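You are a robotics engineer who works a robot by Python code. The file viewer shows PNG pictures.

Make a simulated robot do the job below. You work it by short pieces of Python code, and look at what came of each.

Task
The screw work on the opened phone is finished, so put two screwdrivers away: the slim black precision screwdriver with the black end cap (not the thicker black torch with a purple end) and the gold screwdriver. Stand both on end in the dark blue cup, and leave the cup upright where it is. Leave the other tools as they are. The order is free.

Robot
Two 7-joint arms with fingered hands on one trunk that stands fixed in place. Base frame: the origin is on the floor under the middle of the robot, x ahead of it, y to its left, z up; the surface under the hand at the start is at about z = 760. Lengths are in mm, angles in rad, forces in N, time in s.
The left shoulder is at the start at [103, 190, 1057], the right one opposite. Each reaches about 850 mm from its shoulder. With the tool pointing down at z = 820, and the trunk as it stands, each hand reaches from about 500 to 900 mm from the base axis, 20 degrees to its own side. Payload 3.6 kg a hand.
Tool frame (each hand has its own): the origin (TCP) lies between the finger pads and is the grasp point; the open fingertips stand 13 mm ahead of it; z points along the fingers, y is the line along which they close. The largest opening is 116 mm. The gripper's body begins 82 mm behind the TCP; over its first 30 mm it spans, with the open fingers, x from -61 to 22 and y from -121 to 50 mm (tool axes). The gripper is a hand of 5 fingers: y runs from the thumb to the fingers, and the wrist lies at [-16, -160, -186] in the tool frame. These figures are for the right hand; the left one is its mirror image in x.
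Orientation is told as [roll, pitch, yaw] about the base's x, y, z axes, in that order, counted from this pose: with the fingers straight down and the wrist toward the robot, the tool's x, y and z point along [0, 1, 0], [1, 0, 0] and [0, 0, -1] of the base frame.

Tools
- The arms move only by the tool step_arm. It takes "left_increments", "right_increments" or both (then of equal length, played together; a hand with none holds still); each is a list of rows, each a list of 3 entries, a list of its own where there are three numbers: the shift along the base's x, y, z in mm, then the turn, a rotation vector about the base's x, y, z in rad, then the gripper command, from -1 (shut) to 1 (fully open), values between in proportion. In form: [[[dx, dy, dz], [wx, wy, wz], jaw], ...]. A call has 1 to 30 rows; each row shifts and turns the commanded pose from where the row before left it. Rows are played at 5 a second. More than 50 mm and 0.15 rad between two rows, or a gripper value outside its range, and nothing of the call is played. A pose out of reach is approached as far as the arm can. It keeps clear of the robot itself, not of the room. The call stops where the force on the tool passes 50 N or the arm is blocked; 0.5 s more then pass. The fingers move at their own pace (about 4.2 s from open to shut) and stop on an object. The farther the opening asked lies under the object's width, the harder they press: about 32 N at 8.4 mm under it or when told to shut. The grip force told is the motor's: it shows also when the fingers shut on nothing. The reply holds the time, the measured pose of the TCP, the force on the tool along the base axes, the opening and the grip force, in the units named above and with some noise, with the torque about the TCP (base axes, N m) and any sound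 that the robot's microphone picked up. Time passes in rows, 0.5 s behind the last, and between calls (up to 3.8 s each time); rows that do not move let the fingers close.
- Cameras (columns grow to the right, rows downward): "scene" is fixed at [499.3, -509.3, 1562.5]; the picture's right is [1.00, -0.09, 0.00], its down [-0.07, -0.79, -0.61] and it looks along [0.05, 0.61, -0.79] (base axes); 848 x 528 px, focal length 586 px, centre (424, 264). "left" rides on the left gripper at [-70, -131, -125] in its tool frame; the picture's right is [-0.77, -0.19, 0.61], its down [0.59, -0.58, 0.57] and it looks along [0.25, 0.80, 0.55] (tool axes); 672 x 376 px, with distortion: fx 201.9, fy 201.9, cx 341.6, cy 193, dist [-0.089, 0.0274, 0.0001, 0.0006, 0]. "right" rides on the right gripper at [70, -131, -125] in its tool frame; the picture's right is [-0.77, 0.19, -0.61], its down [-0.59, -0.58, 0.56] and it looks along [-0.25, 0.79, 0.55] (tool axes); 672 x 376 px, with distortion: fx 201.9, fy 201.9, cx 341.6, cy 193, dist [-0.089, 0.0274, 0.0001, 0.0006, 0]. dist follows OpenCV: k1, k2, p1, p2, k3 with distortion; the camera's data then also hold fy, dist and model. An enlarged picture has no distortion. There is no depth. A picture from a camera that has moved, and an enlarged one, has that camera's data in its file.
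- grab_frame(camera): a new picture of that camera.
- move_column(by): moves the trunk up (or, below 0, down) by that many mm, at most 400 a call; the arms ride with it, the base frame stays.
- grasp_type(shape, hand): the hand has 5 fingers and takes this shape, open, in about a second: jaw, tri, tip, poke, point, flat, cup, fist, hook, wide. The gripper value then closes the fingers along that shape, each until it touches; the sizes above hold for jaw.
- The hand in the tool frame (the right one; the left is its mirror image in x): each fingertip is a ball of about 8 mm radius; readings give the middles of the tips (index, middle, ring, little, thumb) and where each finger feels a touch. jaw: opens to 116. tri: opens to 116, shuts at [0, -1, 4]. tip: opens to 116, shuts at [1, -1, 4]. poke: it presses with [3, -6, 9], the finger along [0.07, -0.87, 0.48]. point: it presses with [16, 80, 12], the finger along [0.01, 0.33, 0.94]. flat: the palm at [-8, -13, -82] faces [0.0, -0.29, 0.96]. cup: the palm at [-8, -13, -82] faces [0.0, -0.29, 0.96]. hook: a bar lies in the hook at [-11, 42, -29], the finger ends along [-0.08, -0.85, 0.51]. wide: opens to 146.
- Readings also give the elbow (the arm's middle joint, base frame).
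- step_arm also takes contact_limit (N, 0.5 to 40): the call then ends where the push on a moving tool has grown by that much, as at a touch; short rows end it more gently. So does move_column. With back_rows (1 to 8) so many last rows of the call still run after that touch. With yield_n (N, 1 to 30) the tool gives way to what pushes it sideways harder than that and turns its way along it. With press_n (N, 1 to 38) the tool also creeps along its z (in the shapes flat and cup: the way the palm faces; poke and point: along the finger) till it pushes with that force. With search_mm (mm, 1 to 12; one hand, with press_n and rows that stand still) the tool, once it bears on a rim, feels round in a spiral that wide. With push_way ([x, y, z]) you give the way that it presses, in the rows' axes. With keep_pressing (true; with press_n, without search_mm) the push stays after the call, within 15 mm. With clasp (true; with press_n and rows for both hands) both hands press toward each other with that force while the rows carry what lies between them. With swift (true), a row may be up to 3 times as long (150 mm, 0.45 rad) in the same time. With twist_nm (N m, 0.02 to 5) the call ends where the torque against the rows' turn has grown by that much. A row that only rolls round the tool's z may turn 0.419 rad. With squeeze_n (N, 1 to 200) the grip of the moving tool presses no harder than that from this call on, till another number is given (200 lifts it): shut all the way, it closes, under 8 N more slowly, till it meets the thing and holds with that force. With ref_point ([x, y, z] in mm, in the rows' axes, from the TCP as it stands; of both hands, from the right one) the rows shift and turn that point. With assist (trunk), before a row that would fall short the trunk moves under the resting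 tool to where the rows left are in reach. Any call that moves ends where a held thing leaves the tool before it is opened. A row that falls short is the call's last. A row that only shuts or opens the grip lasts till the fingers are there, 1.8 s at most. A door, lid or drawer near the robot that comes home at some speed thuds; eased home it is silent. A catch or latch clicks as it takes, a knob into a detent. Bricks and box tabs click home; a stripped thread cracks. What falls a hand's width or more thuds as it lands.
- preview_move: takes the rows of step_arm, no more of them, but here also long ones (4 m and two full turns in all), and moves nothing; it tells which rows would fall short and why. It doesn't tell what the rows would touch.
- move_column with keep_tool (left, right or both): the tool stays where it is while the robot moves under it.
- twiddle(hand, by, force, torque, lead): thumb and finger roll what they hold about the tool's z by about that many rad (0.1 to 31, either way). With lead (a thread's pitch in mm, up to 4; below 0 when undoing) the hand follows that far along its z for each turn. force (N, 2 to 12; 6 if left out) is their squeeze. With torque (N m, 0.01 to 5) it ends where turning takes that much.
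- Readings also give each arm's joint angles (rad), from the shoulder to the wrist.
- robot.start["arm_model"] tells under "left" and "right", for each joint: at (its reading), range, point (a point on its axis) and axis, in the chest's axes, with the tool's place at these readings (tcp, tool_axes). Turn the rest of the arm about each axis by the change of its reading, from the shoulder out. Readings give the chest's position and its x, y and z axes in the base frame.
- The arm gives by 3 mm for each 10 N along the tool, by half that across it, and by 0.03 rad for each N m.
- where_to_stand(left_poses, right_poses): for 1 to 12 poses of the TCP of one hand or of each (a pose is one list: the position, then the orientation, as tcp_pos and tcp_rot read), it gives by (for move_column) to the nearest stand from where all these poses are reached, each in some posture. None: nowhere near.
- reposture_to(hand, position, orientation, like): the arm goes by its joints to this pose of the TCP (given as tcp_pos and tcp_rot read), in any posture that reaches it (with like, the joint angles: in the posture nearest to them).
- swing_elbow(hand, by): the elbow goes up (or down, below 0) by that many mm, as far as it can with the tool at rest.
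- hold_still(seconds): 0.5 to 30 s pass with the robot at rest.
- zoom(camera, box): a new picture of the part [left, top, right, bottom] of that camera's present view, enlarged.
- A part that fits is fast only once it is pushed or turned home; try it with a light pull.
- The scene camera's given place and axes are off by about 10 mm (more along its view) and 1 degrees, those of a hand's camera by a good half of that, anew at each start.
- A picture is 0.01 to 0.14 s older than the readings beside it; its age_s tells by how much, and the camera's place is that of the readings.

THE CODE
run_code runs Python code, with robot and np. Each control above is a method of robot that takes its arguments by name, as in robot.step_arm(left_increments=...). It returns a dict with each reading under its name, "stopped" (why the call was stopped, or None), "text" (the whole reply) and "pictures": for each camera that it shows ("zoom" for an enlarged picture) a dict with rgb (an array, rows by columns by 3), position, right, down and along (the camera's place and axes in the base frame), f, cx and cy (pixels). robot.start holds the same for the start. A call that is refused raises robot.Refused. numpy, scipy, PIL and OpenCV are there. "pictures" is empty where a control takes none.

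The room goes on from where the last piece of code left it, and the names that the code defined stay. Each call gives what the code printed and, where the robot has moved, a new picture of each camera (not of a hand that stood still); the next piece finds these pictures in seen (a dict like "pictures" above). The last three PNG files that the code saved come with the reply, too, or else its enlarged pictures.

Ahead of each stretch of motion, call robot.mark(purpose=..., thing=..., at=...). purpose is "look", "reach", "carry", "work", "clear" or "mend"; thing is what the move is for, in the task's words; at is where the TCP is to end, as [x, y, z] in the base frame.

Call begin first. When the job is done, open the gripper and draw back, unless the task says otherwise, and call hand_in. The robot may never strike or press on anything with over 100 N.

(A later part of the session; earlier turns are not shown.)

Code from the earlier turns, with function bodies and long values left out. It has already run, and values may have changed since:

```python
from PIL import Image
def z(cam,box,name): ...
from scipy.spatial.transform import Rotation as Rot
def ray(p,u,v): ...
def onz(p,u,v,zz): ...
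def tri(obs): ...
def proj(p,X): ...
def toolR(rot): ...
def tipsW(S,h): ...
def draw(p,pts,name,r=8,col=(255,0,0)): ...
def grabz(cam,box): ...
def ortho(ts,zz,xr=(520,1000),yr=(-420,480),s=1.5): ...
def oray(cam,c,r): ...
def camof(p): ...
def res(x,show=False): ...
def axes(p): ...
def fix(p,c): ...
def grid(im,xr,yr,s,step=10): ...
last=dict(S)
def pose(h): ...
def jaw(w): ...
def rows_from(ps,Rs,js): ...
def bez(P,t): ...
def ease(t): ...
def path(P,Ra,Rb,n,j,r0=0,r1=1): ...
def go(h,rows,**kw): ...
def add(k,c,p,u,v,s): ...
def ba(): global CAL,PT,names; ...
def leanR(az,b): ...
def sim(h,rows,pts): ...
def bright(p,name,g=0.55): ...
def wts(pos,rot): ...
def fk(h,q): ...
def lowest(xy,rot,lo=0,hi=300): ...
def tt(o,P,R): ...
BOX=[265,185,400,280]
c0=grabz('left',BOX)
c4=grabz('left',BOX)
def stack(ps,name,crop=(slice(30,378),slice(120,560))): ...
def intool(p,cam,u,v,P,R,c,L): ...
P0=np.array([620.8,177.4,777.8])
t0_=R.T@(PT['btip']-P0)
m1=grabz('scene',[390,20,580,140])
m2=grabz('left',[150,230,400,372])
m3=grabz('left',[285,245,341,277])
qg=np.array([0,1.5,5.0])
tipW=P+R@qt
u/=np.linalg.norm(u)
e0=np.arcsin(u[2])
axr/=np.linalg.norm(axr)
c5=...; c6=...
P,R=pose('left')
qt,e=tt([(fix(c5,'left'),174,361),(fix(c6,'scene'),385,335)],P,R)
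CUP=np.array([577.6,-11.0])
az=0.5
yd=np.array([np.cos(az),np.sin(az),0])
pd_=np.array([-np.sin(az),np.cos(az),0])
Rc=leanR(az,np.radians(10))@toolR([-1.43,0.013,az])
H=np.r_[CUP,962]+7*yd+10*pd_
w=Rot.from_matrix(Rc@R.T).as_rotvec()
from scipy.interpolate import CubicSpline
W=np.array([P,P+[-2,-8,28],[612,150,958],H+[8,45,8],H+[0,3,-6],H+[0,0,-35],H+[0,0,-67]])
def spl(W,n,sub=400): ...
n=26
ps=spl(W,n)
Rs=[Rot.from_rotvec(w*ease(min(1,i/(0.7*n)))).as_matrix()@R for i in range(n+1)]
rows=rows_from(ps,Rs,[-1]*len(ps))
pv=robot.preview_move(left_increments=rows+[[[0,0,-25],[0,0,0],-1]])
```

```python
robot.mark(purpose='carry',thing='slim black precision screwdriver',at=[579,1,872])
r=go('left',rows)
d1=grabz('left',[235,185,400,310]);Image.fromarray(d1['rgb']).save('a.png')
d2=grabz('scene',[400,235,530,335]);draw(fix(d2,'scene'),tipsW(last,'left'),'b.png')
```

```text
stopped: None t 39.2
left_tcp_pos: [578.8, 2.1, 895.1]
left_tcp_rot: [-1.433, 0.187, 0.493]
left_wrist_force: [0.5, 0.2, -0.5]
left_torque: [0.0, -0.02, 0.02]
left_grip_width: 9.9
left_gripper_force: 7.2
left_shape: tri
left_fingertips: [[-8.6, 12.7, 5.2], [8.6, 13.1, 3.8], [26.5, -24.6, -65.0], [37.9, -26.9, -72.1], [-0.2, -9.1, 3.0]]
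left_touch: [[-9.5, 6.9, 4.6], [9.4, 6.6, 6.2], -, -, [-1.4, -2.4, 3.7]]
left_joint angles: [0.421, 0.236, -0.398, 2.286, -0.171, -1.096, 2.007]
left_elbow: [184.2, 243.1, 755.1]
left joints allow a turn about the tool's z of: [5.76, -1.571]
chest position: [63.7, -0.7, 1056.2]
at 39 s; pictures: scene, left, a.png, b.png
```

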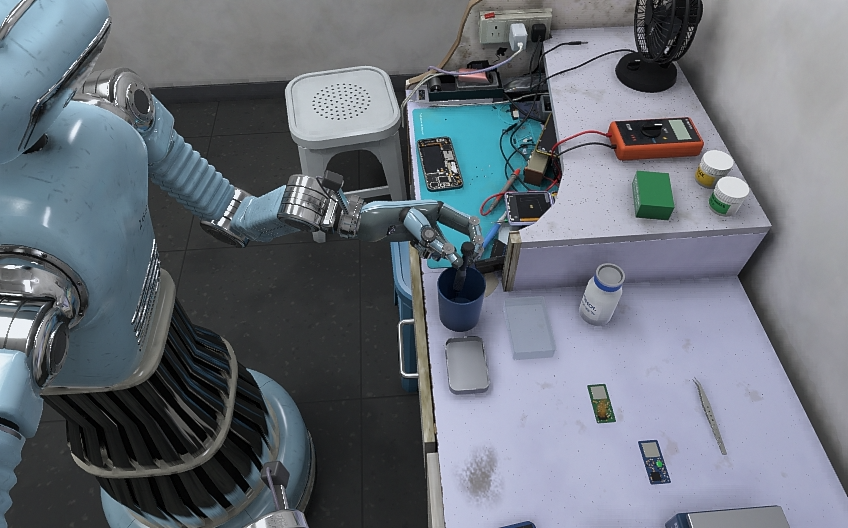

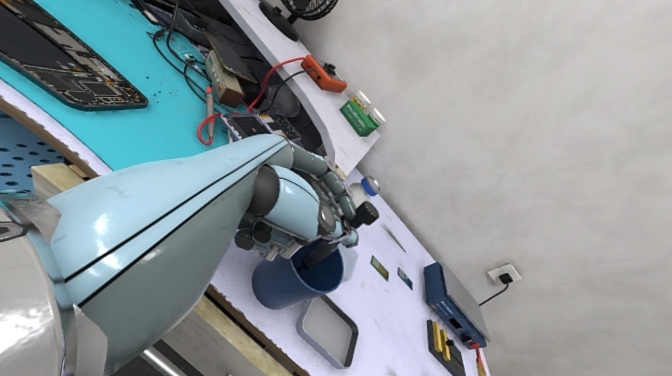

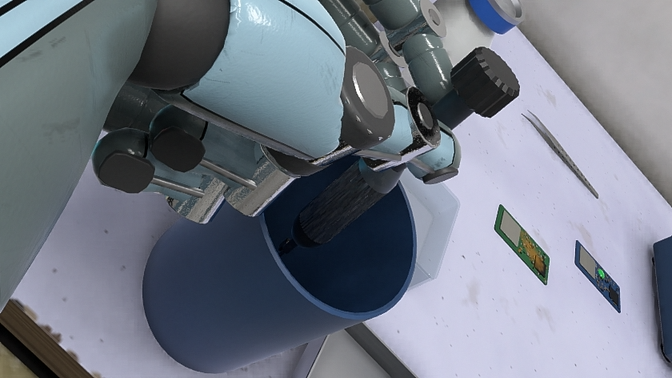

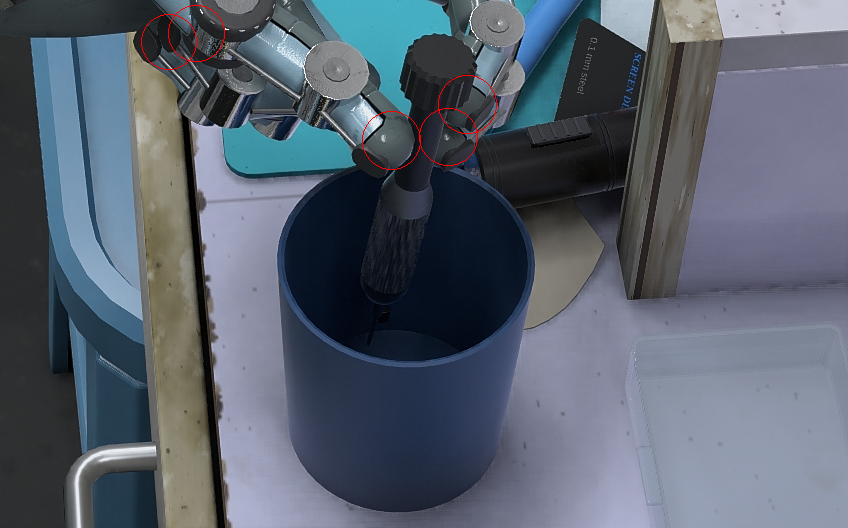

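```python
P,R=pose('left')
cl=[]
for nm,a,b in (('ringDIP',(240,203),(226,113)),('littleDIP',(186,210),(195,108))):
    X,e=tri([(fix(d1,'left'),*a),(fix(d2,'scene'),*b)]);cl.append(np.linalg.norm(X[:2]-CUP));print(nm,X,e,R.T@(X-P),cl[-1])
for zz in (860,865):
    for uv in ((283,139),(250,124),(232,128)):
        X=onz(fix(d2,'scene'),*uv,zz);print(uv,X,R.T@(X-P),np.linalg.norm(X[:2]-CUP));cl.append(np.linalg.norm(X[:2]-CUP)+8)
for q in ([21,29,-9],[21,37,-9],[21,42,-38],[18,22,-2],[18,35,-24]):
    X=P+R@np.array(q,float);print(q,X,np.linalg.norm(X[:2]-CUP))
if min(cl)>47:
    robot.mark(purpose='carry',thing='slim black precision screwdriver',at=list(P+[0,0,-21]))
    r=go('left',[[[0,0,-d],[0,0,0],-1] for d in (4,5,5,4,3)],contact_limit=2)
    d1=grabz('left',[235,185,400,310]);Image.fromarray(d1['rgb']).save('a.png')
    d2=grabz('scene',[400,235,530,335]);Image.fromarray(d2['rgb']).save('b.png')
```

```text
ringDIP [529.05   25.572 874.794] [0.0, 0.0] [ 31.862 -28.371 -40.227] 60.783514689498574
littleDIP [520.972  33.727 868.093] [0.4, 0.4] [ 40.495 -30.325 -50.142] 72.16100674991529
(283, 139) [545.628  26.338 860.   ] [ 42.519 -10.916 -31.509] 49.15597198138491
(250, 124) [536.568  32.593 860.   ] [ 44.79  -15.849 -41.086] 59.86629035548498
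(232, 128) [531.241  31.547 860.   ] [ 45.965 -20.946 -42.538] 62.92367894216326
(283, 139) [545.228  22.496 865.   ] [ 37.614 -13.978 -28.963] 46.58205384217034
(250, 124) [536.232  28.706 865.   ] [ 39.868 -18.877 -38.473] 57.34051373006263
(232, 128) [530.943  27.668 865.   ] [ 41.035 -23.938 -39.914] 60.59804695898482
[21, 29, -9] [595.113  24.258 870.485] 39.36810028662834
[21, 37, -9] [602.037  27.978 868.998] 46.005460640687
[21, 42, -38] [593.423  55.959 871.982] 68.80261486559526
[18, 22, -2] [592.86   14.709 873.761] 29.896671116683525
[18, 35, -24] [594.294  40.217 874.314] 53.86855896691083
stopped: None t 40.5
left_tcp_pos: [578.5, 2.1, 874.3]
left_tcp_rot: [-1.433, 0.187, 0.493]
left_wrist_force: [-0.7, -0.2, -0.6]
left_torque: [0.02, -0.01, 0.02]
left_grip_width: 9.9
left_gripper_force: 6.5
left_shape: tri
left_fingertips: [[-8.6, 12.7, 5.2], [8.6, 13.1, 3.8], [26.5, -24.6, -65.0], [37.9, -26.9, -72.1], [-0.2, -9.1, 3.0]]
left_touch: [[-8.0, 6.8, 4.3], [9.1, 7.7, 6.6], -, -, [-0.8, -3.6, 4.3]]
left_joint angles: [0.377, 0.244, -0.415, 2.251, -0.199, -1.021, 2.032]
left_elbow: [166.8, 246.7, 751.5]
left joints allow a turn about the tool's z of: [5.76, -1.745]
chest position: [63.7, -0.6, 1056.1]
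at 41 s; pictures: scene, left, a.png, b.png
```

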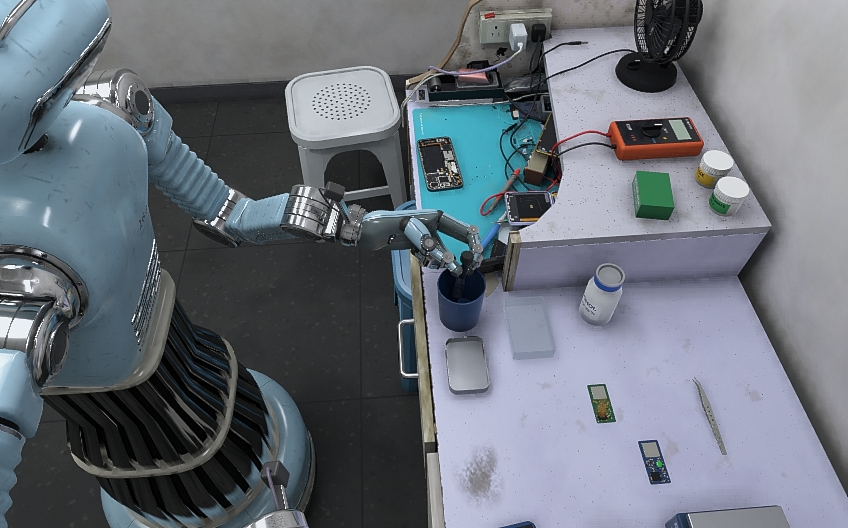

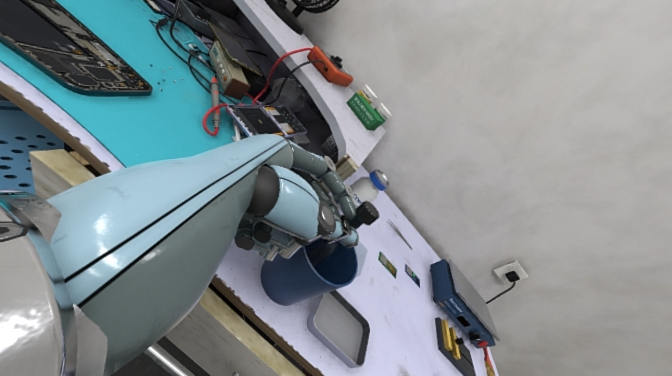

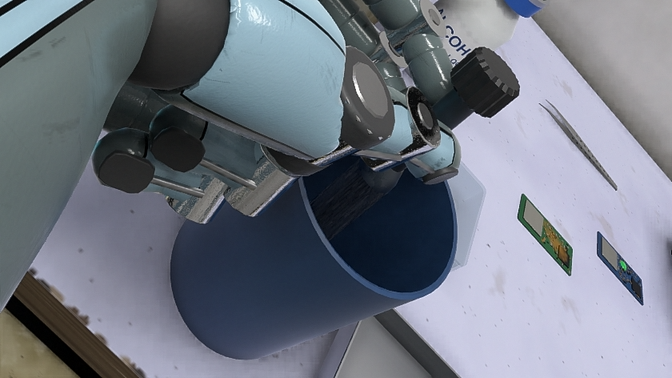

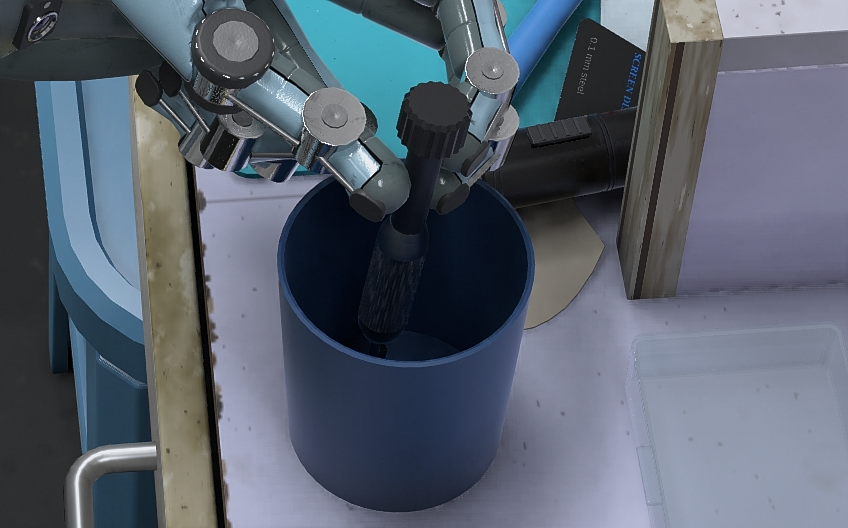

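```python
robot.mark(purpose='clear',thing='slim black precision screwdriver',at=list(pose('left')[0]))
r=go('left',[[[0,0,0],[0,0,0],jaw(54)]])
d1=grabz('left',[235,185,400,310]);Image.fromarray(d1['rgb']).save('a.png')
d2=grabz('scene',[400,235,530,335]);Image.fromarray(d2['rgb']).save('b.png')
```

```text
stopped: None t 42.1
left_tcp_pos: [578.6, 2.2, 874.6]
left_tcp_rot: [-1.431, 0.187, 0.493]
left_wrist_force: [0.0, -0.1, 0.0]
left_mean force: [0.03, 0.03, -0.28]
left_torque: [0.01, 0.0, 0.0]
left_grip_width: 54.5
left_gripper_force: 0.0
left_shape: tri
left_fingertips: [[-9.0, 35.0, 4.6], [9.2, 35.4, 4.8], [25.8, -25.0, -51.2], [36.5, -28.1, -60.6], [-0.4, -35.1, 5.0]]
left_joint angles: [0.377, 0.244, -0.415, 2.251, -0.197, -1.021, 2.03]
left_elbow: [170.1, 246.4, 753.0]
left joints allow a turn about the tool's z of: [5.76, -1.745]
chest position: [63.7, -0.7, 1056.1]
at 42 s; pictures: scene, left, a.png, b.png
```

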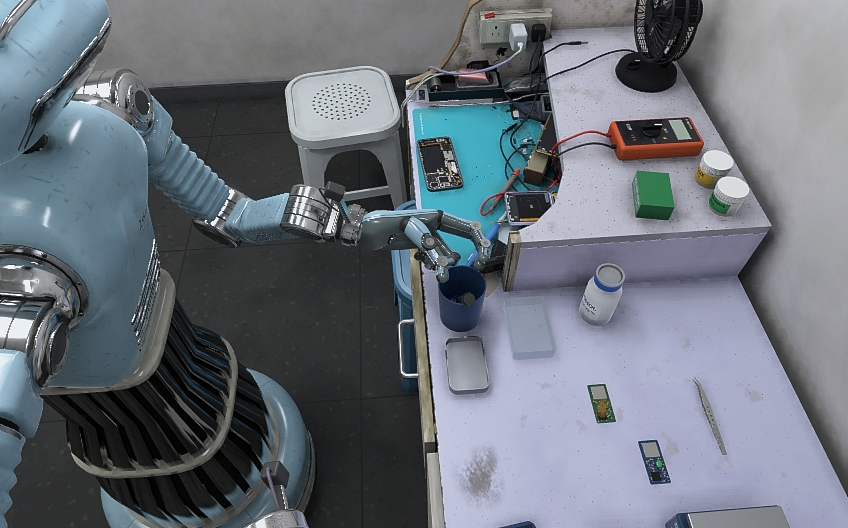

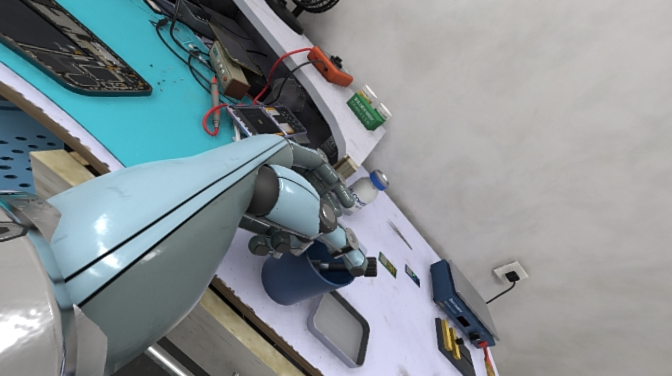

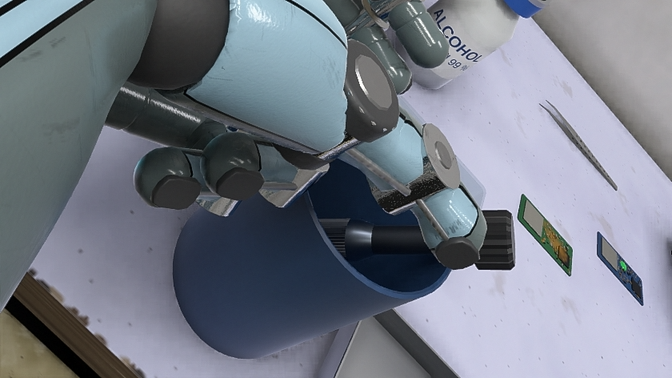

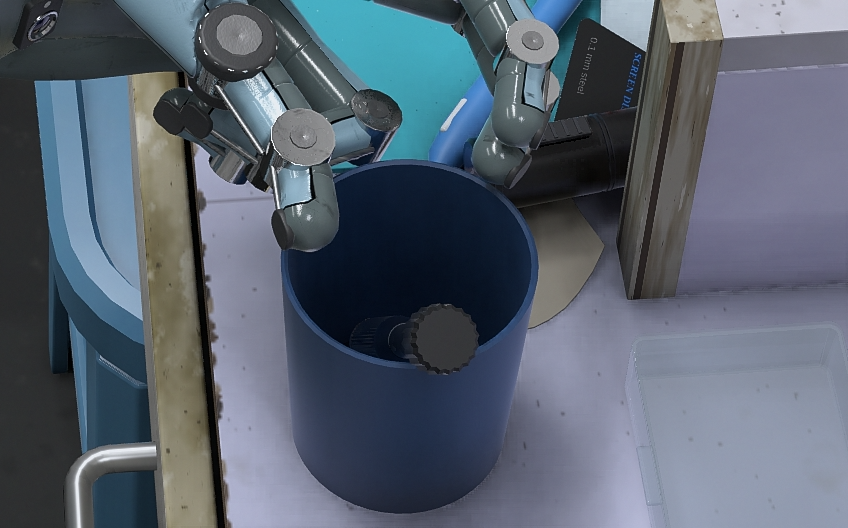

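```python
print('black cap top',tri([(fix(d1,'left'),512,239),(fix(d2,'scene'),444,339)]),'cone',tri([(fix(d1,'left'),371,240),(fix(d2,'scene'),402,341)]))
P,R=pose('left');L=np.array([370,420,850.]);RL=toolR([-0.5,0.6,0.2])
rows=path([P,P+[-25,50,60],[430,280,950],L],R,RL,17,jaw(54),0.15,1)
sim('left',rows,[[55,15,-40],[19,65,-35],[16,-160,-186]])
pv=robot.preview_move(left_increments=rows);print(pv['text'])
if pv['text'].startswith('every row'):
    robot.mark(purpose='clear',thing='slim black precision screwdriver',at=list(L))
    r=go('left',rows)
    d3=grabz('scene',[400,245,530,335]);Image.fromarray(d3['rgb']).save('b.png')
```

```text
black cap top (array([582.629, -53.018, 870.324]), [0.5, 0.5]) cone (array([576.064, -24.947, 828.456]), [0.4, 0.4])
0 [576.   8. 881.] [558.  52. 830.] [612.  70. 855.] [351.  99. 920.] 9 0.0
1 [571.  17. 888.] [554.  61. 837.] [607.  79. 862.] [346. 108. 927.] 12 0.0
2 [564.  30. 896.] [547.  75. 845.] [601.  92. 870.] [341. 123. 939.] 17 0.019
3 [555.  47. 903.] [538.  95. 855.] [593. 109. 879.] [336. 145. 956.] 21 0.054
4 [544.  69. 910.] [526. 119. 865.] [583. 130. 887.] [330. 173. 976.] 26 0.067
5 [530.  96. 916.] [512. 148. 874.] [570. 156. 894.] [324. 205. 996.] 30 0.078
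6 [514. 126. 920.] [497. 182. 882.] [556. 186. 899.] [ 318.  240. 1016.] 35 0.087
7 [496. 160. 922.] [481. 218. 888.] [541. 218. 902.] [ 312.  277. 1035.] 38 0.093
8 [478. 195. 922.] [464. 256. 892.] [524. 253. 902.] [ 307.  315. 1052.] 40 0.097
9 [460. 232. 919.] [447. 295. 893.] [508. 288. 900.] [ 303.  352. 1065.] 41 0.099
10 [442. 268. 913.] [431. 333. 892.] [492. 322. 894.] [ 300.  387. 1075.] 41 0.098
11 [425. 302. 905.] [417. 369. 888.] [477. 355. 886.] [ 299.  419. 1081.] 39 0.096
12 [409. 334. 895.] [404. 402. 882.] [463. 385. 876.] [ 299.  446. 1083.] 37 0.091
13 [396. 362. 883.] [393. 431. 874.] [451. 411. 865.] [ 300.  469. 1082.] 33 0.083
14 [385. 386. 871.] [385. 455. 866.] [441. 434. 853.] [ 302.  488. 1079.] 29 0.074
15 [376. 405. 860.] [378. 475. 857.] [434. 452. 841.] [ 304.  502. 1074.] 24 0.062
16 [370. 420. 850.] [374. 490. 849.] [428. 466. 831.] [ 306.  512. 1069.] 19 0.048
left hand would fall short: row 6, 7, 8 (row 6: joint 4 at its end (1 is at the shoulder); short by 7.0 mm and 0.017 rad; another posture of the arm reaches the last pose; with assist the robot looks for a place from which the rows are in reach)
left fingertips at the last pose, as now bent (base frame): [[401.0, 415.0, 830.0], [393.0, 430.0, 823.0], [358.0, 464.0, 891.0], [355.0, 479.0, 895.0], [340.0, 411.0, 866.0]]
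at 42 s; pictures: scene
```

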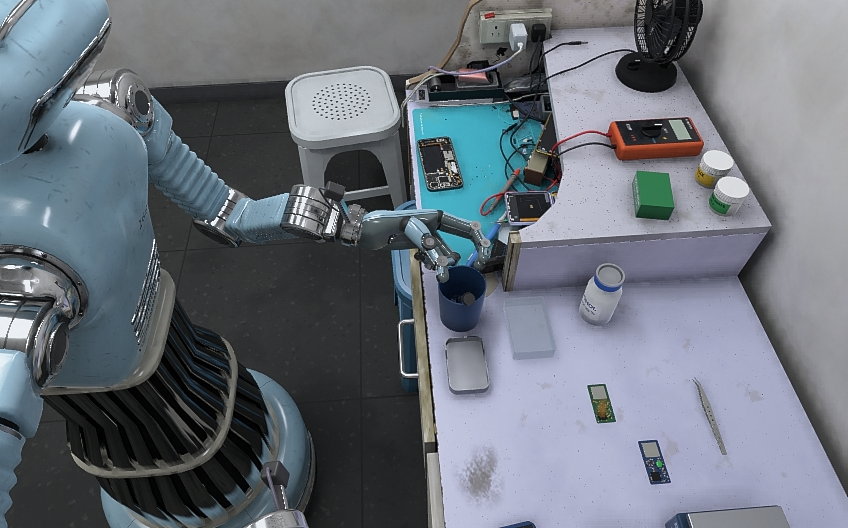

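```python
L=np.array([380,440,830.]);RL=toolR([-0.6,0.6,0.2])
rows=path([P,P+[-10,50,60],[500,330,920],L],R,RL,17,jaw(54),0.15,1)
pv=robot.preview_move(left_increments=rows);print(pv['text'])
if pv['text'].startswith('every row'):
    robot.mark(purpose='clear',thing='slim black precision screwdriver',at=list(L))
    r=go('left',rows)
    d3=grabz('scene',[400,245,530,335]);Image.fromarray(d3['rgb']).save('b.png')
    f2=grabz('right',[205,205,317,268]);bright(f2,'a.png')
```

```text
every row is in reach
left fingertips at the last pose, as now bent (base frame): [[411.0, 435.0, 811.0], [403.0, 449.0, 802.0], [365.0, 487.0, 867.0], [361.0, 502.0, 870.0], [350.0, 430.0, 846.0]]
stopped: None t 45.9
left_tcp_pos: [377.7, 439.9, 829.0]
left_tcp_rot: [-0.602, 0.601, 0.201]
left_wrist_force: [0.4, 0.4, -0.6]
left_torque: [-0.01, 0.01, -0.02]
left_grip_width: 54.2
left_gripper_force: 0.1
left_shape: tri
left_fingertips: [[-9.0, 35.0, 4.6], [9.2, 35.4, 4.8], [25.8, -25.0, -51.2], [36.5, -28.1, -60.6], [-0.4, -35.1, 5.0]]
left_joint angles: [-0.244, 1.171, 0.735, 1.798, 1.644, -1.522, 0.545]
left_elbow: [33.4, 484.5, 957.7]
left joints allow a turn about the tool's z of: [1.396, -1.396]
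chest position: [63.6, -0.3, 1056.3]
at 46 s; pictures: scene, left, b.png, a.png
```

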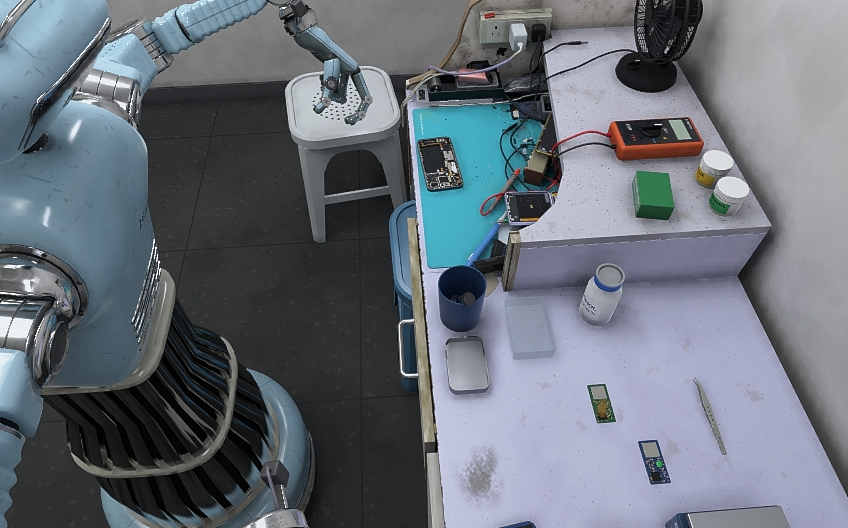

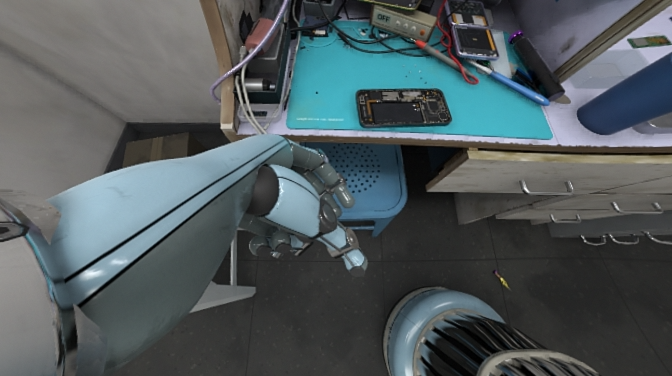

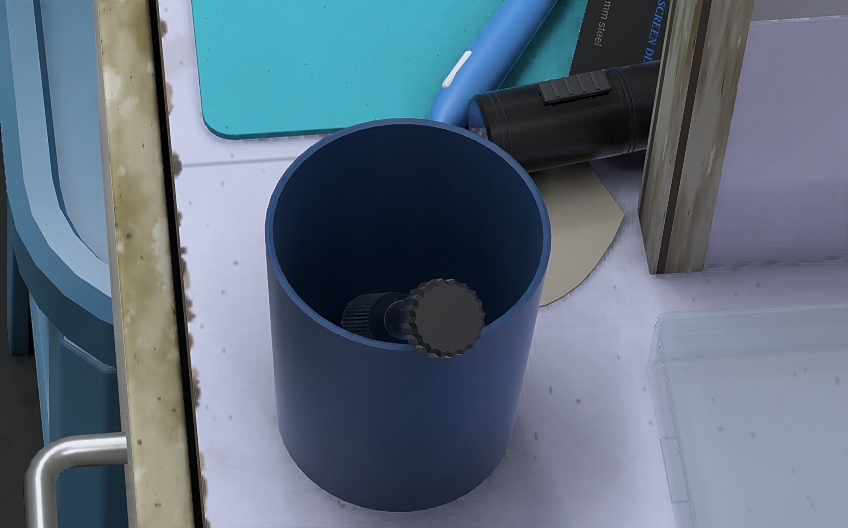

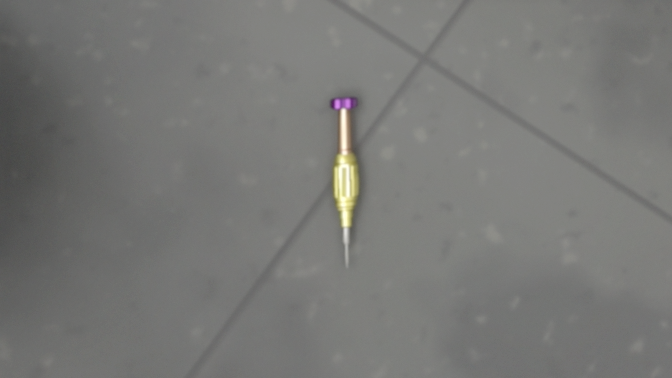

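```python
e1=grabz('left',[470,170,672,310]);bright(e1,'a.png');e2=grabz('right',[240,110,400,240]);bright(e2,'b.png')
e3=grabz('left',[475,262,531,298]);bright(e3,'c.png')
```

```text
at 46 s; pictures: a.png, b.png, c.png
```

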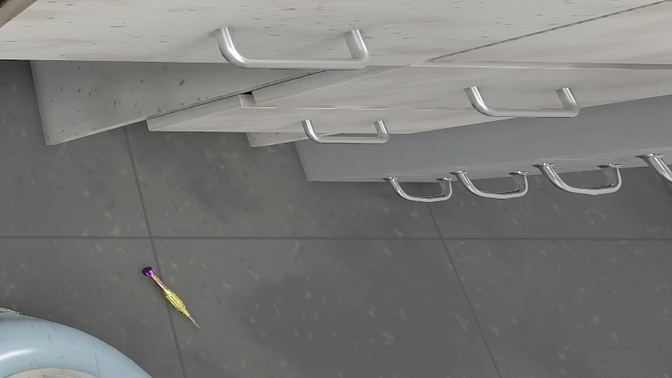

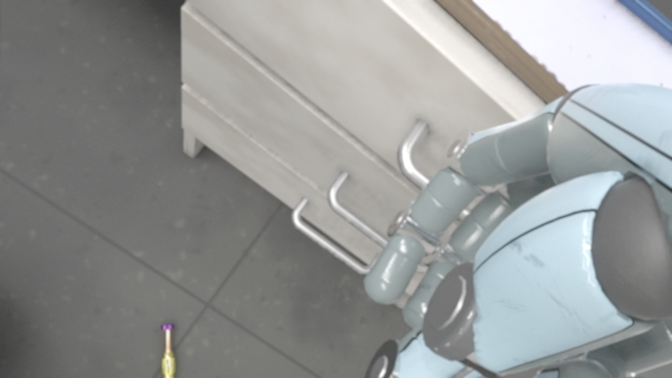

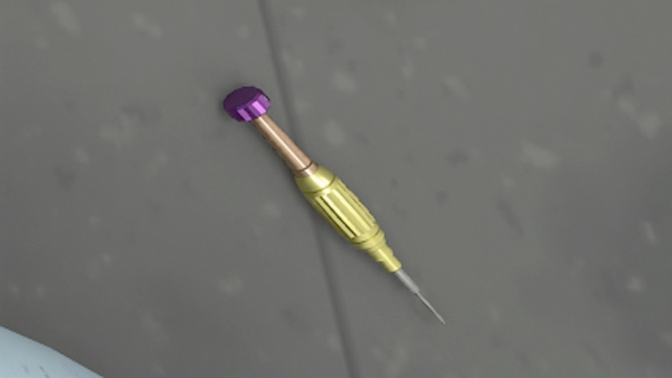

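```python
for nm,a,b in (('cap',(247,104),(344,103)),('neck',(308,174),(345,154)),('tip',(445,323),(347,268))):
    print(nm,tri([(fix(e3,'left'),*a),(fix(f2,'right'),*b)]))
hd=tri([(fix(e1,'left'),486,110),(fix(e2,'right'),404,160)]);print('handle',hd,tri([(fix(e1,'left'),315,139),(fix(e2,'right'),333,198)]))
print('far cabinet corner',onz(fix(e1,'left'),309,181,0))
if hd[0][0]>478:
    robot.mark(purpose='mend',thing='gold screwdriver',at=[380,-403,550])
    r=robot.move_column(by=-150);last.update(r);print(r['text'])
```

```text
cap (array([ 288.75 , -360.378,    4.318]), [0.3, 0.3])
neck (array([ 256.519, -384.227,    3.455]), [0.4, 0.4])
tip (array([ 187.472, -437.001,    2.225]), [0.6, 0.6])
handle (array([ 518.657, -420.089,  497.546]), [33.0, 33.0]) (array([ 509.028, -413.15 ,  318.083]), [23.3, 23.3])
far cabinet corner [ 460.667 -746.031    0.   ]
time_s: 48.3
left_tcp_pos: [380.3, 440.0, 679.6]
left_tcp_rot: [-0.597, 0.599, 0.205]
left_wrist_force: [-0.1, 1.0, 0.5]
left_torque: [0.0, -0.01, -0.03]
left_grip_width: 54.2
left_gripper_force: 0.0
left_shape: tri
left_fingertips: [[-9.0, 35.0, 4.6], [9.2, 35.4, 4.8], [25.8, -25.0, -51.2], [36.5, -28.1, -60.6], [-0.4, -35.1, 5.0]]
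left_joint angles: [-0.281, 1.038, 1.0, 1.923, 1.672, -1.571, 0.51]
left_elbow: [39.6, 470.6, 799.3]
right_tcp_pos: [379.6, -400.2, 648.6]
right_tcp_rot: [0.002, 0.695, 0.003]
right_wrist_force: [0.7, 0.0, 0.7]
right_torque: [-0.02, 0.02, -0.03]
right_grip_width: 44.7
right_gripper_force: 0.0
right_shape: tri
right_fingertips: [[8.3, 30.1, 3.5], [-9.4, 30.3, 3.7], [-25.7, -27.6, -51.2], [-36.7, -29.0, -59.5], [0.3, -30.7, 5.2]]
right_joint angles: [-0.18, 1.29, 0.712, 2.189, 1.408, -1.642, 0.38]
right_elbow: [102.8, -497.6, 839.7]
trunk travel left (down, up): [-98.0, 664.0]
chest position: [123.1, 0.4, 907.7]
chest axes: [[0.912, 0.0, -0.4102], [0.0, 1.0, -0.0001], [0.4102, 0.0001, 0.912]]
at 48 s; pictures: scene, right, left
```

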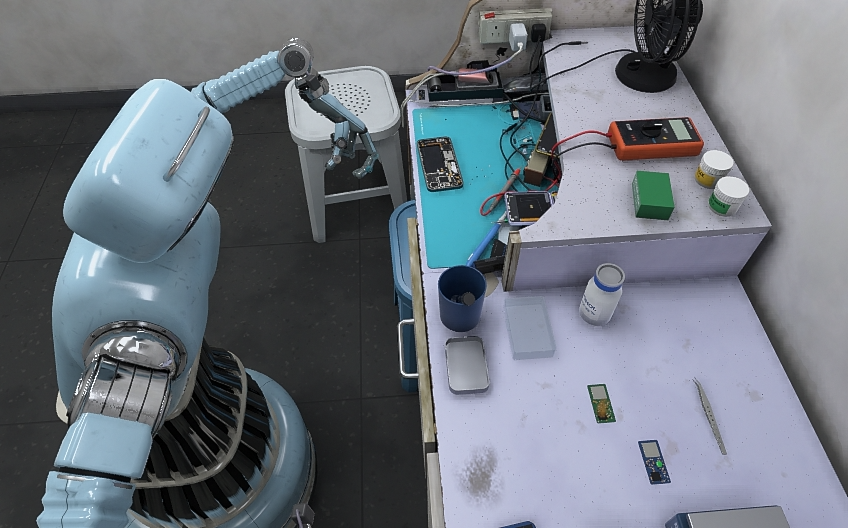

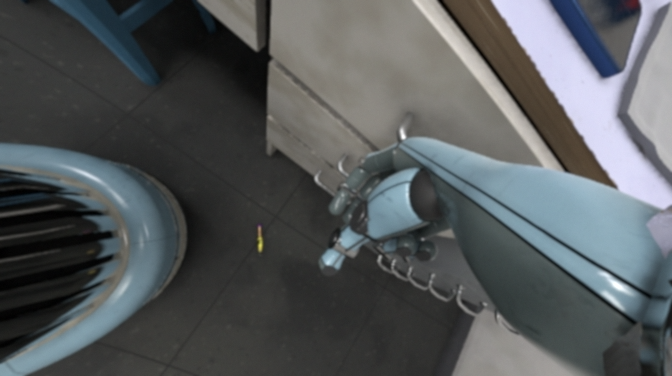

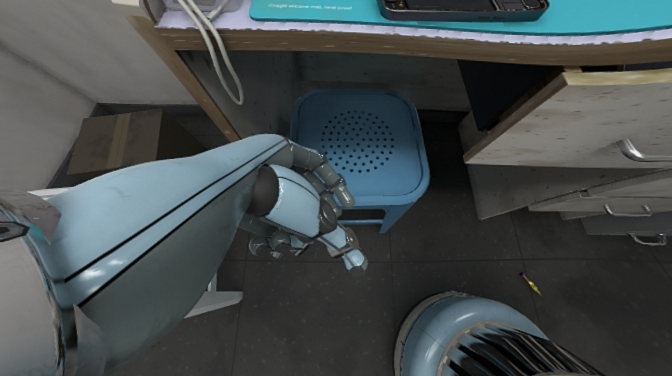

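```python
print('mid',tri([(fix(e1,'left'),486,110),(fix(e2,'right'),333,198)]),'low',tri([(fix(e1,'left'),315,139),(fix(e2,'right'),296,220)]))
o,d=ray(fix(e2,'right'),404,160)
for xx in (480,490): print('top',o+d*(xx-o[0])/d[0])
P,R=pose('right')
for q in ([-10,66,-38],[0,40,-95],[0,24,-112],[0,-20,-135]): print(q,P+R@np.array(q,float))
e4=grabz('left',[560,170,672,260]);bright(e4,'a.png')
e5=grabz('right',[340,90,480,190]);bright(e5,'b.png')
```

```text
mid (array([ 484.789, -393.11 ,  499.302]), [0.2, 0.2]) low (array([ 483.816, -394.57 ,  326.019]), [0.0, 0.0])
top [ 480.    -391.204  678.222]
top [ 490.    -395.855  653.874]
[-10, 66, -38] [ 454.643 -410.051  635.505]
[0, 40, -95] [ 471.159 -400.115  695.95 ]
[0, 24, -112] [ 469.757 -400.154  719.253]
[0, -20, -135] [ 450.691 -400.257  765.095]
at 48 s; pictures: a.png, b.png
```

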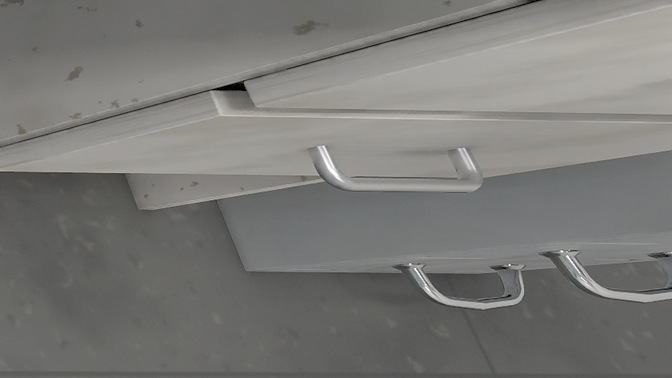

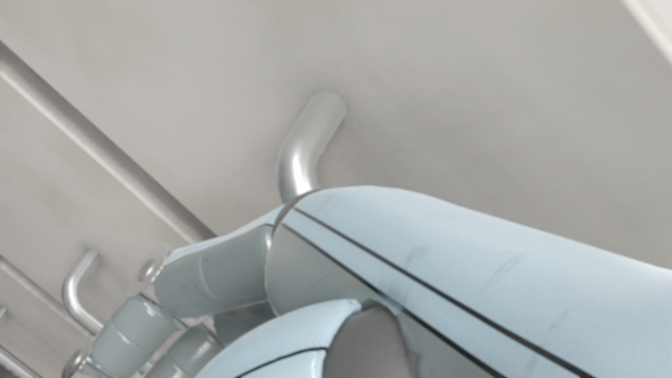

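```python
P,R=pose('right');Rf=toolR([0,0.2,-0.92]);T=np.array([243,-394,230.])
rows=path([P,[270,-400,590],T],R,Rf,15,jaw(34),0.1,1)
sim('right',rows,[[-10,66,-38],[70,-131,-125],[-16,-160,-186]])
pv=robot.preview_move(right_increments=rows);print(pv['text'])
if pv['text'].startswith('every row'):
    robot.mark(purpose='mend',thing='gold screwdriver',at=[243,-394,132])
    r=go('right',rows)
    if r['stopped'] is None:
        r=robot.move_column(by=-98);last.update(r);print(r['text'])
```

```text
0 [ 371. -400.  643.] [ 446. -410.  630.] [ 350. -330.  823.] [ 367. -417.  889.] 10 0.0
1 [ 360. -400.  635.] [ 435. -411.  623.] [ 339. -329.  815.] [ 354. -415.  881.] 13 0.021
2 [ 348. -400.  624.] [ 423. -415.  613.] [ 326. -326.  802.] [ 335. -412.  869.] 17 0.054
3 [ 335. -400.  608.] [ 409. -419.  600.] [ 312. -322.  784.] [ 314. -407.  853.] 21 0.067
4 [ 322. -400.  587.] [ 395. -424.  582.] [ 299. -317.  762.] [ 292. -401.  832.] 24 0.078
5 [ 309. -399.  562.] [ 380. -429.  560.] [ 285. -312.  734.] [ 270. -393.  805.] 29 0.086
6 [ 296. -399.  532.] [ 365. -434.  533.] [ 273. -306.  700.] [ 249. -384.  772.] 33 0.092
7 [ 285. -398.  497.] [ 350. -439.  502.] [ 263. -300.  663.] [ 229. -375.  735.] 37 0.095
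8 [ 275. -398.  458.] [ 336. -444.  467.] [ 254. -294.  621.] [ 211. -364.  693.] 40 0.096
9 [ 266. -397.  417.] [ 323. -448.  429.] [ 247. -288.  577.] [ 196. -353.  648.] 42 0.094
10 [ 259. -396.  374.] [ 311. -451.  390.] [ 242. -283.  531.] [ 183. -342.  602.] 43 0.09
11 [ 253. -396.  332.] [ 300. -454.  351.] [ 239. -279.  487.] [ 174. -332.  556.] 42 0.083
12 [ 249. -395.  293.] [ 291. -455.  314.] [ 237. -275.  445.] [ 166. -322.  513.] 40 0.073
13 [ 245. -394.  258.] [ 284. -457.  281.] [ 236. -272.  408.] [ 161. -314.  475.] 35 0.061
14 [ 243. -394.  230.] [ 279. -458.  254.] [ 236. -269.  379.] [ 158. -308.  444.] 28 0.047
every row is in reach
right fingertips at the last pose, as now bent (base frame): [[267.0, -412.0, 220.0], [252.0, -423.0, 220.0], [213.0, -397.0, 286.0], [203.0, -404.0, 295.0], [224.0, -369.0, 232.0]]
stopped: None t 52.0
right_tcp_pos: [240.5, -392.5, 229.8]
right_tcp_rot: [-0.001, 0.203, -0.918]
right_wrist_force: [-0.4, 0.7, 0.9]
right_torque: [-0.02, 0.0, 0.01]
right_grip_width: 34.6
right_gripper_force: 0.1
right_shape: tri
right_fingertips: [[8.4, 23.9, 4.4], [-9.9, 25.1, 4.0], [-25.8, -26.7, -51.0], [-36.7, -29.0, -59.5], [-0.3, -25.9, 3.5]]
right_joint angles: [-0.279, 0.147, 0.138, 1.546, -0.503, -0.499, 1.286]
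right_elbow: [-39.4, -241.4, 648.1]
right joints allow a turn about the tool's z of: [0.524, -1.571]
chest position: [124.7, -0.6, 905.2]
time_s: 53.7
left_tcp_pos: [380.0, 440.0, 581.2]
left_tcp_rot: [-0.597, 0.599, 0.206]
left_wrist_force: [-0.9, 0.2, -0.3]
left_torque: [-0.02, 0.02, -0.01]
left_grip_width: 54.2
left_gripper_force: 0.0
left_shape: tri
left_fingertips: [[-9.0, 35.0, 4.6], [9.2, 35.4, 4.8], [25.8, -25.0, -51.2], [36.5, -28.1, -60.6], [-0.4, -35.1, 5.0]]
left_joint angles: [-0.335, 0.955, 1.166, 1.993, 1.751, -1.539, 0.452]
left_elbow: [40.1, 458.2, 712.7]
right_tcp_pos: [244.4, -393.5, 132.9]
right_tcp_rot: [0.002, 0.202, -0.918]
right_wrist_force: [-0.5, -0.9, -0.6]
right_torque: [0.02, 0.0, -0.03]
right_grip_width: 34.6
right_gripper_force: 0.1
right_shape: tri
right_fingertips: [[8.4, 23.9, 4.4], [-9.9, 25.1, 4.0], [-25.8, -26.7, -51.0], [-36.7, -29.0, -59.5], [-0.3, -25.9, 3.5]]
right_joint angles: [-0.22, 0.236, 0.059, 1.56, -0.654, -0.492, 1.585]
right_elbow: [-20.6, -266.6, 567.5]
trunk travel left (down, up): [0.0, 762.0]
chest position: [166.8, -0.9, 808.8]
chest axes: [[0.8299, -0.0001, -0.5579], [0.0, 1.0, -0.0002], [0.5579, 0.0002, 0.8299]]
at 54 s; pictures: scene, right, left
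```

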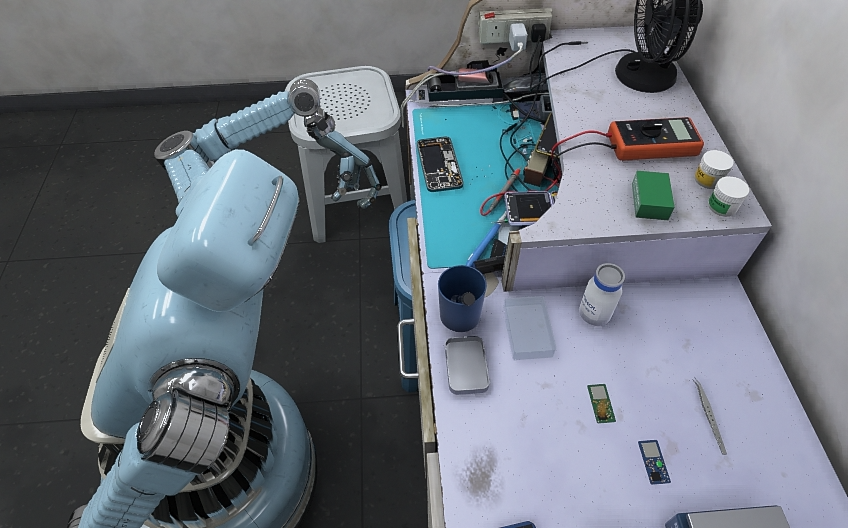

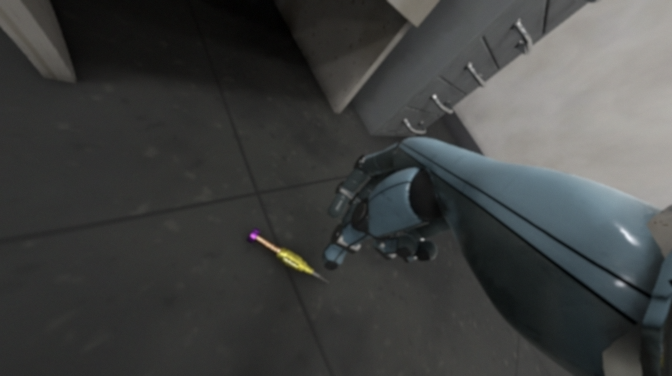

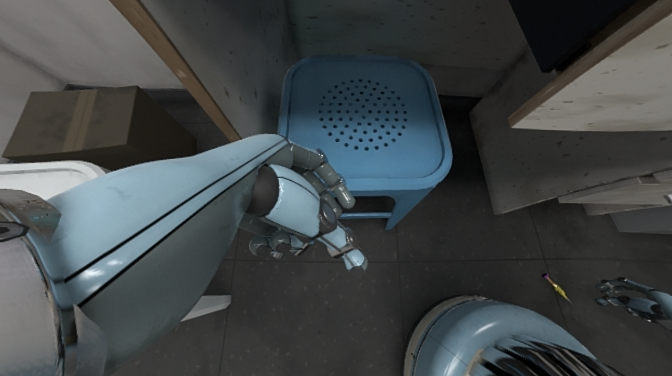

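```python
n1=grabz('right',[230,215,350,292]);bright(n1,'a.png',0.7)
n2=grabz('left',[530,260,630,320]);q=dict(fix(n2,'left'));q['rgb']=(255*(n2['rgb']/255.)**0.7).astype(np.uint8);draw(q,tipsW(last,'right'),'b.png')
xr,yr=(170,310),(-460,-340)
grid((255*(ortho([fix(n1,'right')],9.7,xr,yr,5)/255.)**0.7).astype(np.uint8),xr,yr,5).save('c.png')
P,R=pose('right')
for pit in (0,0.05,0.1,0.15,0.2):
    rows=path([P,[246,-391,12]],R,toolR([0,pit,-0.92]),10,jaw(34))
    print(pit,robot.preview_move(right_increments=rows)['text'].split('\n')[0])
```

```text
0 right hand would fall short: row 10 (row 10: joint 7 at its end (1 is at the shoulder); short by 6.0 mm and 0.017 rad; another posture of the arm reaches the last pose; with assist the robot looks for a place from which the rows are in reach)
0.05 every row is in reach
0.1 every row is in reach
0.15 every row is in reach
0.2 every row is in reach
at 54 s; pictures: scene, a.png, b.png, c.png
```

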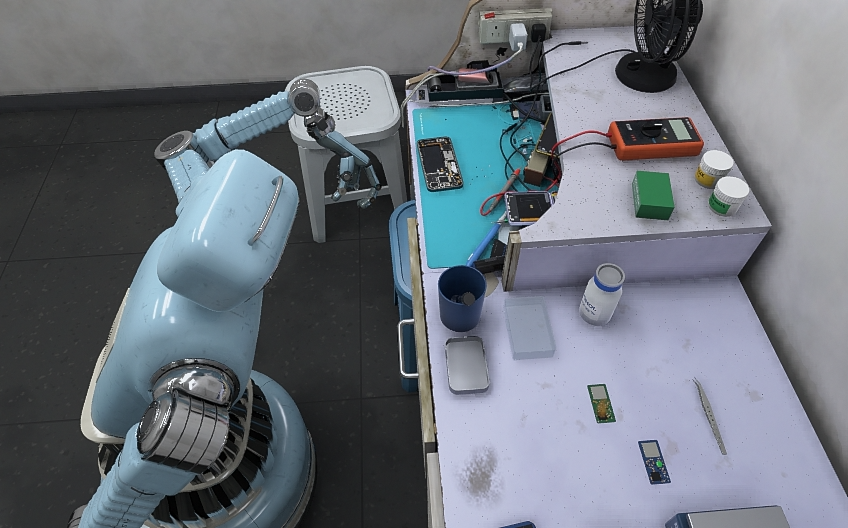

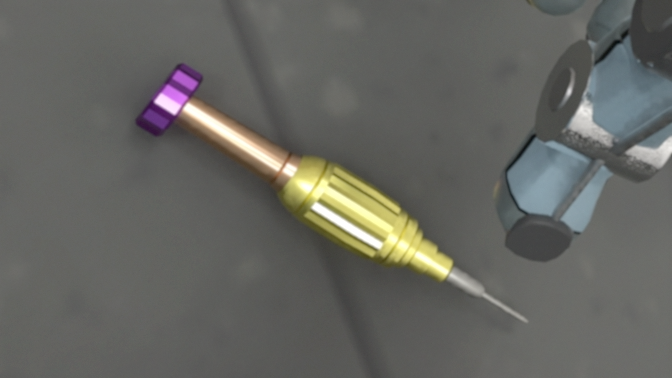

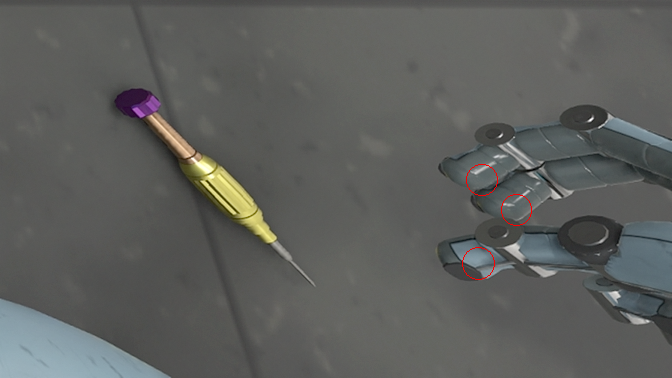

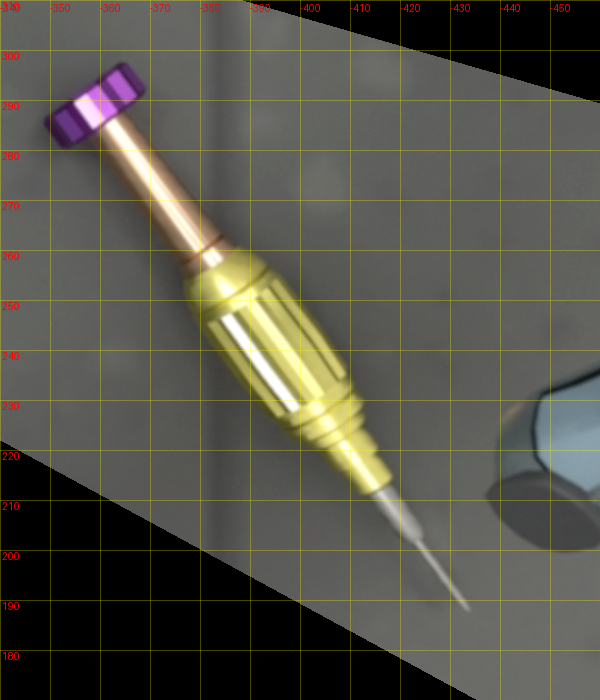

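```python
Rf=toolR([0,0.075,-0.932]);Gf=np.array([245.2,-391.3,14.5])
P,R=pose('right')
robot.mark(purpose='mend',thing='gold screwdriver',at=list(Gf))
r=go('right',path([P,Gf+[0,0,60],Gf+[0,0,24]],R,Rf,7,jaw(34)))
n3=grabz('right',[280,195,420,300]);q=dict(fix(n3,'right'));q['rgb']=(255*(n3['rgb']/255.)**0.7).astype(np.uint8);draw(q,tipsW(last,'right'),'a.png')
n4=grabz('left',[530,260,610,310]);q=dict(fix(n4,'left'));q['rgb']=(255*(n4['rgb']/255.)**0.7).astype(np.uint8);draw(q,list(tipsW(last,'right'))+[[289,-358.8,10],[188,-433.8,9]],'b.png')
grid((255*(ortho([fix(n3,'right')],9.7,xr,yr,5)/255.)**0.7).astype(np.uint8),xr,yr,5).save('c.png')
```

```text
stopped: None t 55.6
right_tcp_pos: [245.1, -392.2, 36.1]
right_tcp_rot: [0.0, 0.075, -0.935]
right_wrist_force: [-0.8, 0.5, -0.1]
right_torque: [-0.01, 0.02, -0.02]
right_grip_width: 34.6
right_gripper_force: 0.0
right_shape: tri
right_fingertips: [[8.4, 23.9, 4.4], [-9.9, 25.1, 4.0], [-25.8, -26.7, -51.0], [-36.7, -29.0, -59.5], [-0.3, -25.9, 3.5]]
right_joint angles: [0.103, 0.227, -0.079, 0.853, -1.578, -0.541, 2.646]
right_elbow: [69.2, -256.7, 513.9]
right joints allow a turn about the tool's z of: [0.175, -0.175]
chest position: [167.0, -0.9, 808.5]
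at 56 s; pictures: scene, right, a.png, b.png, c.png
```

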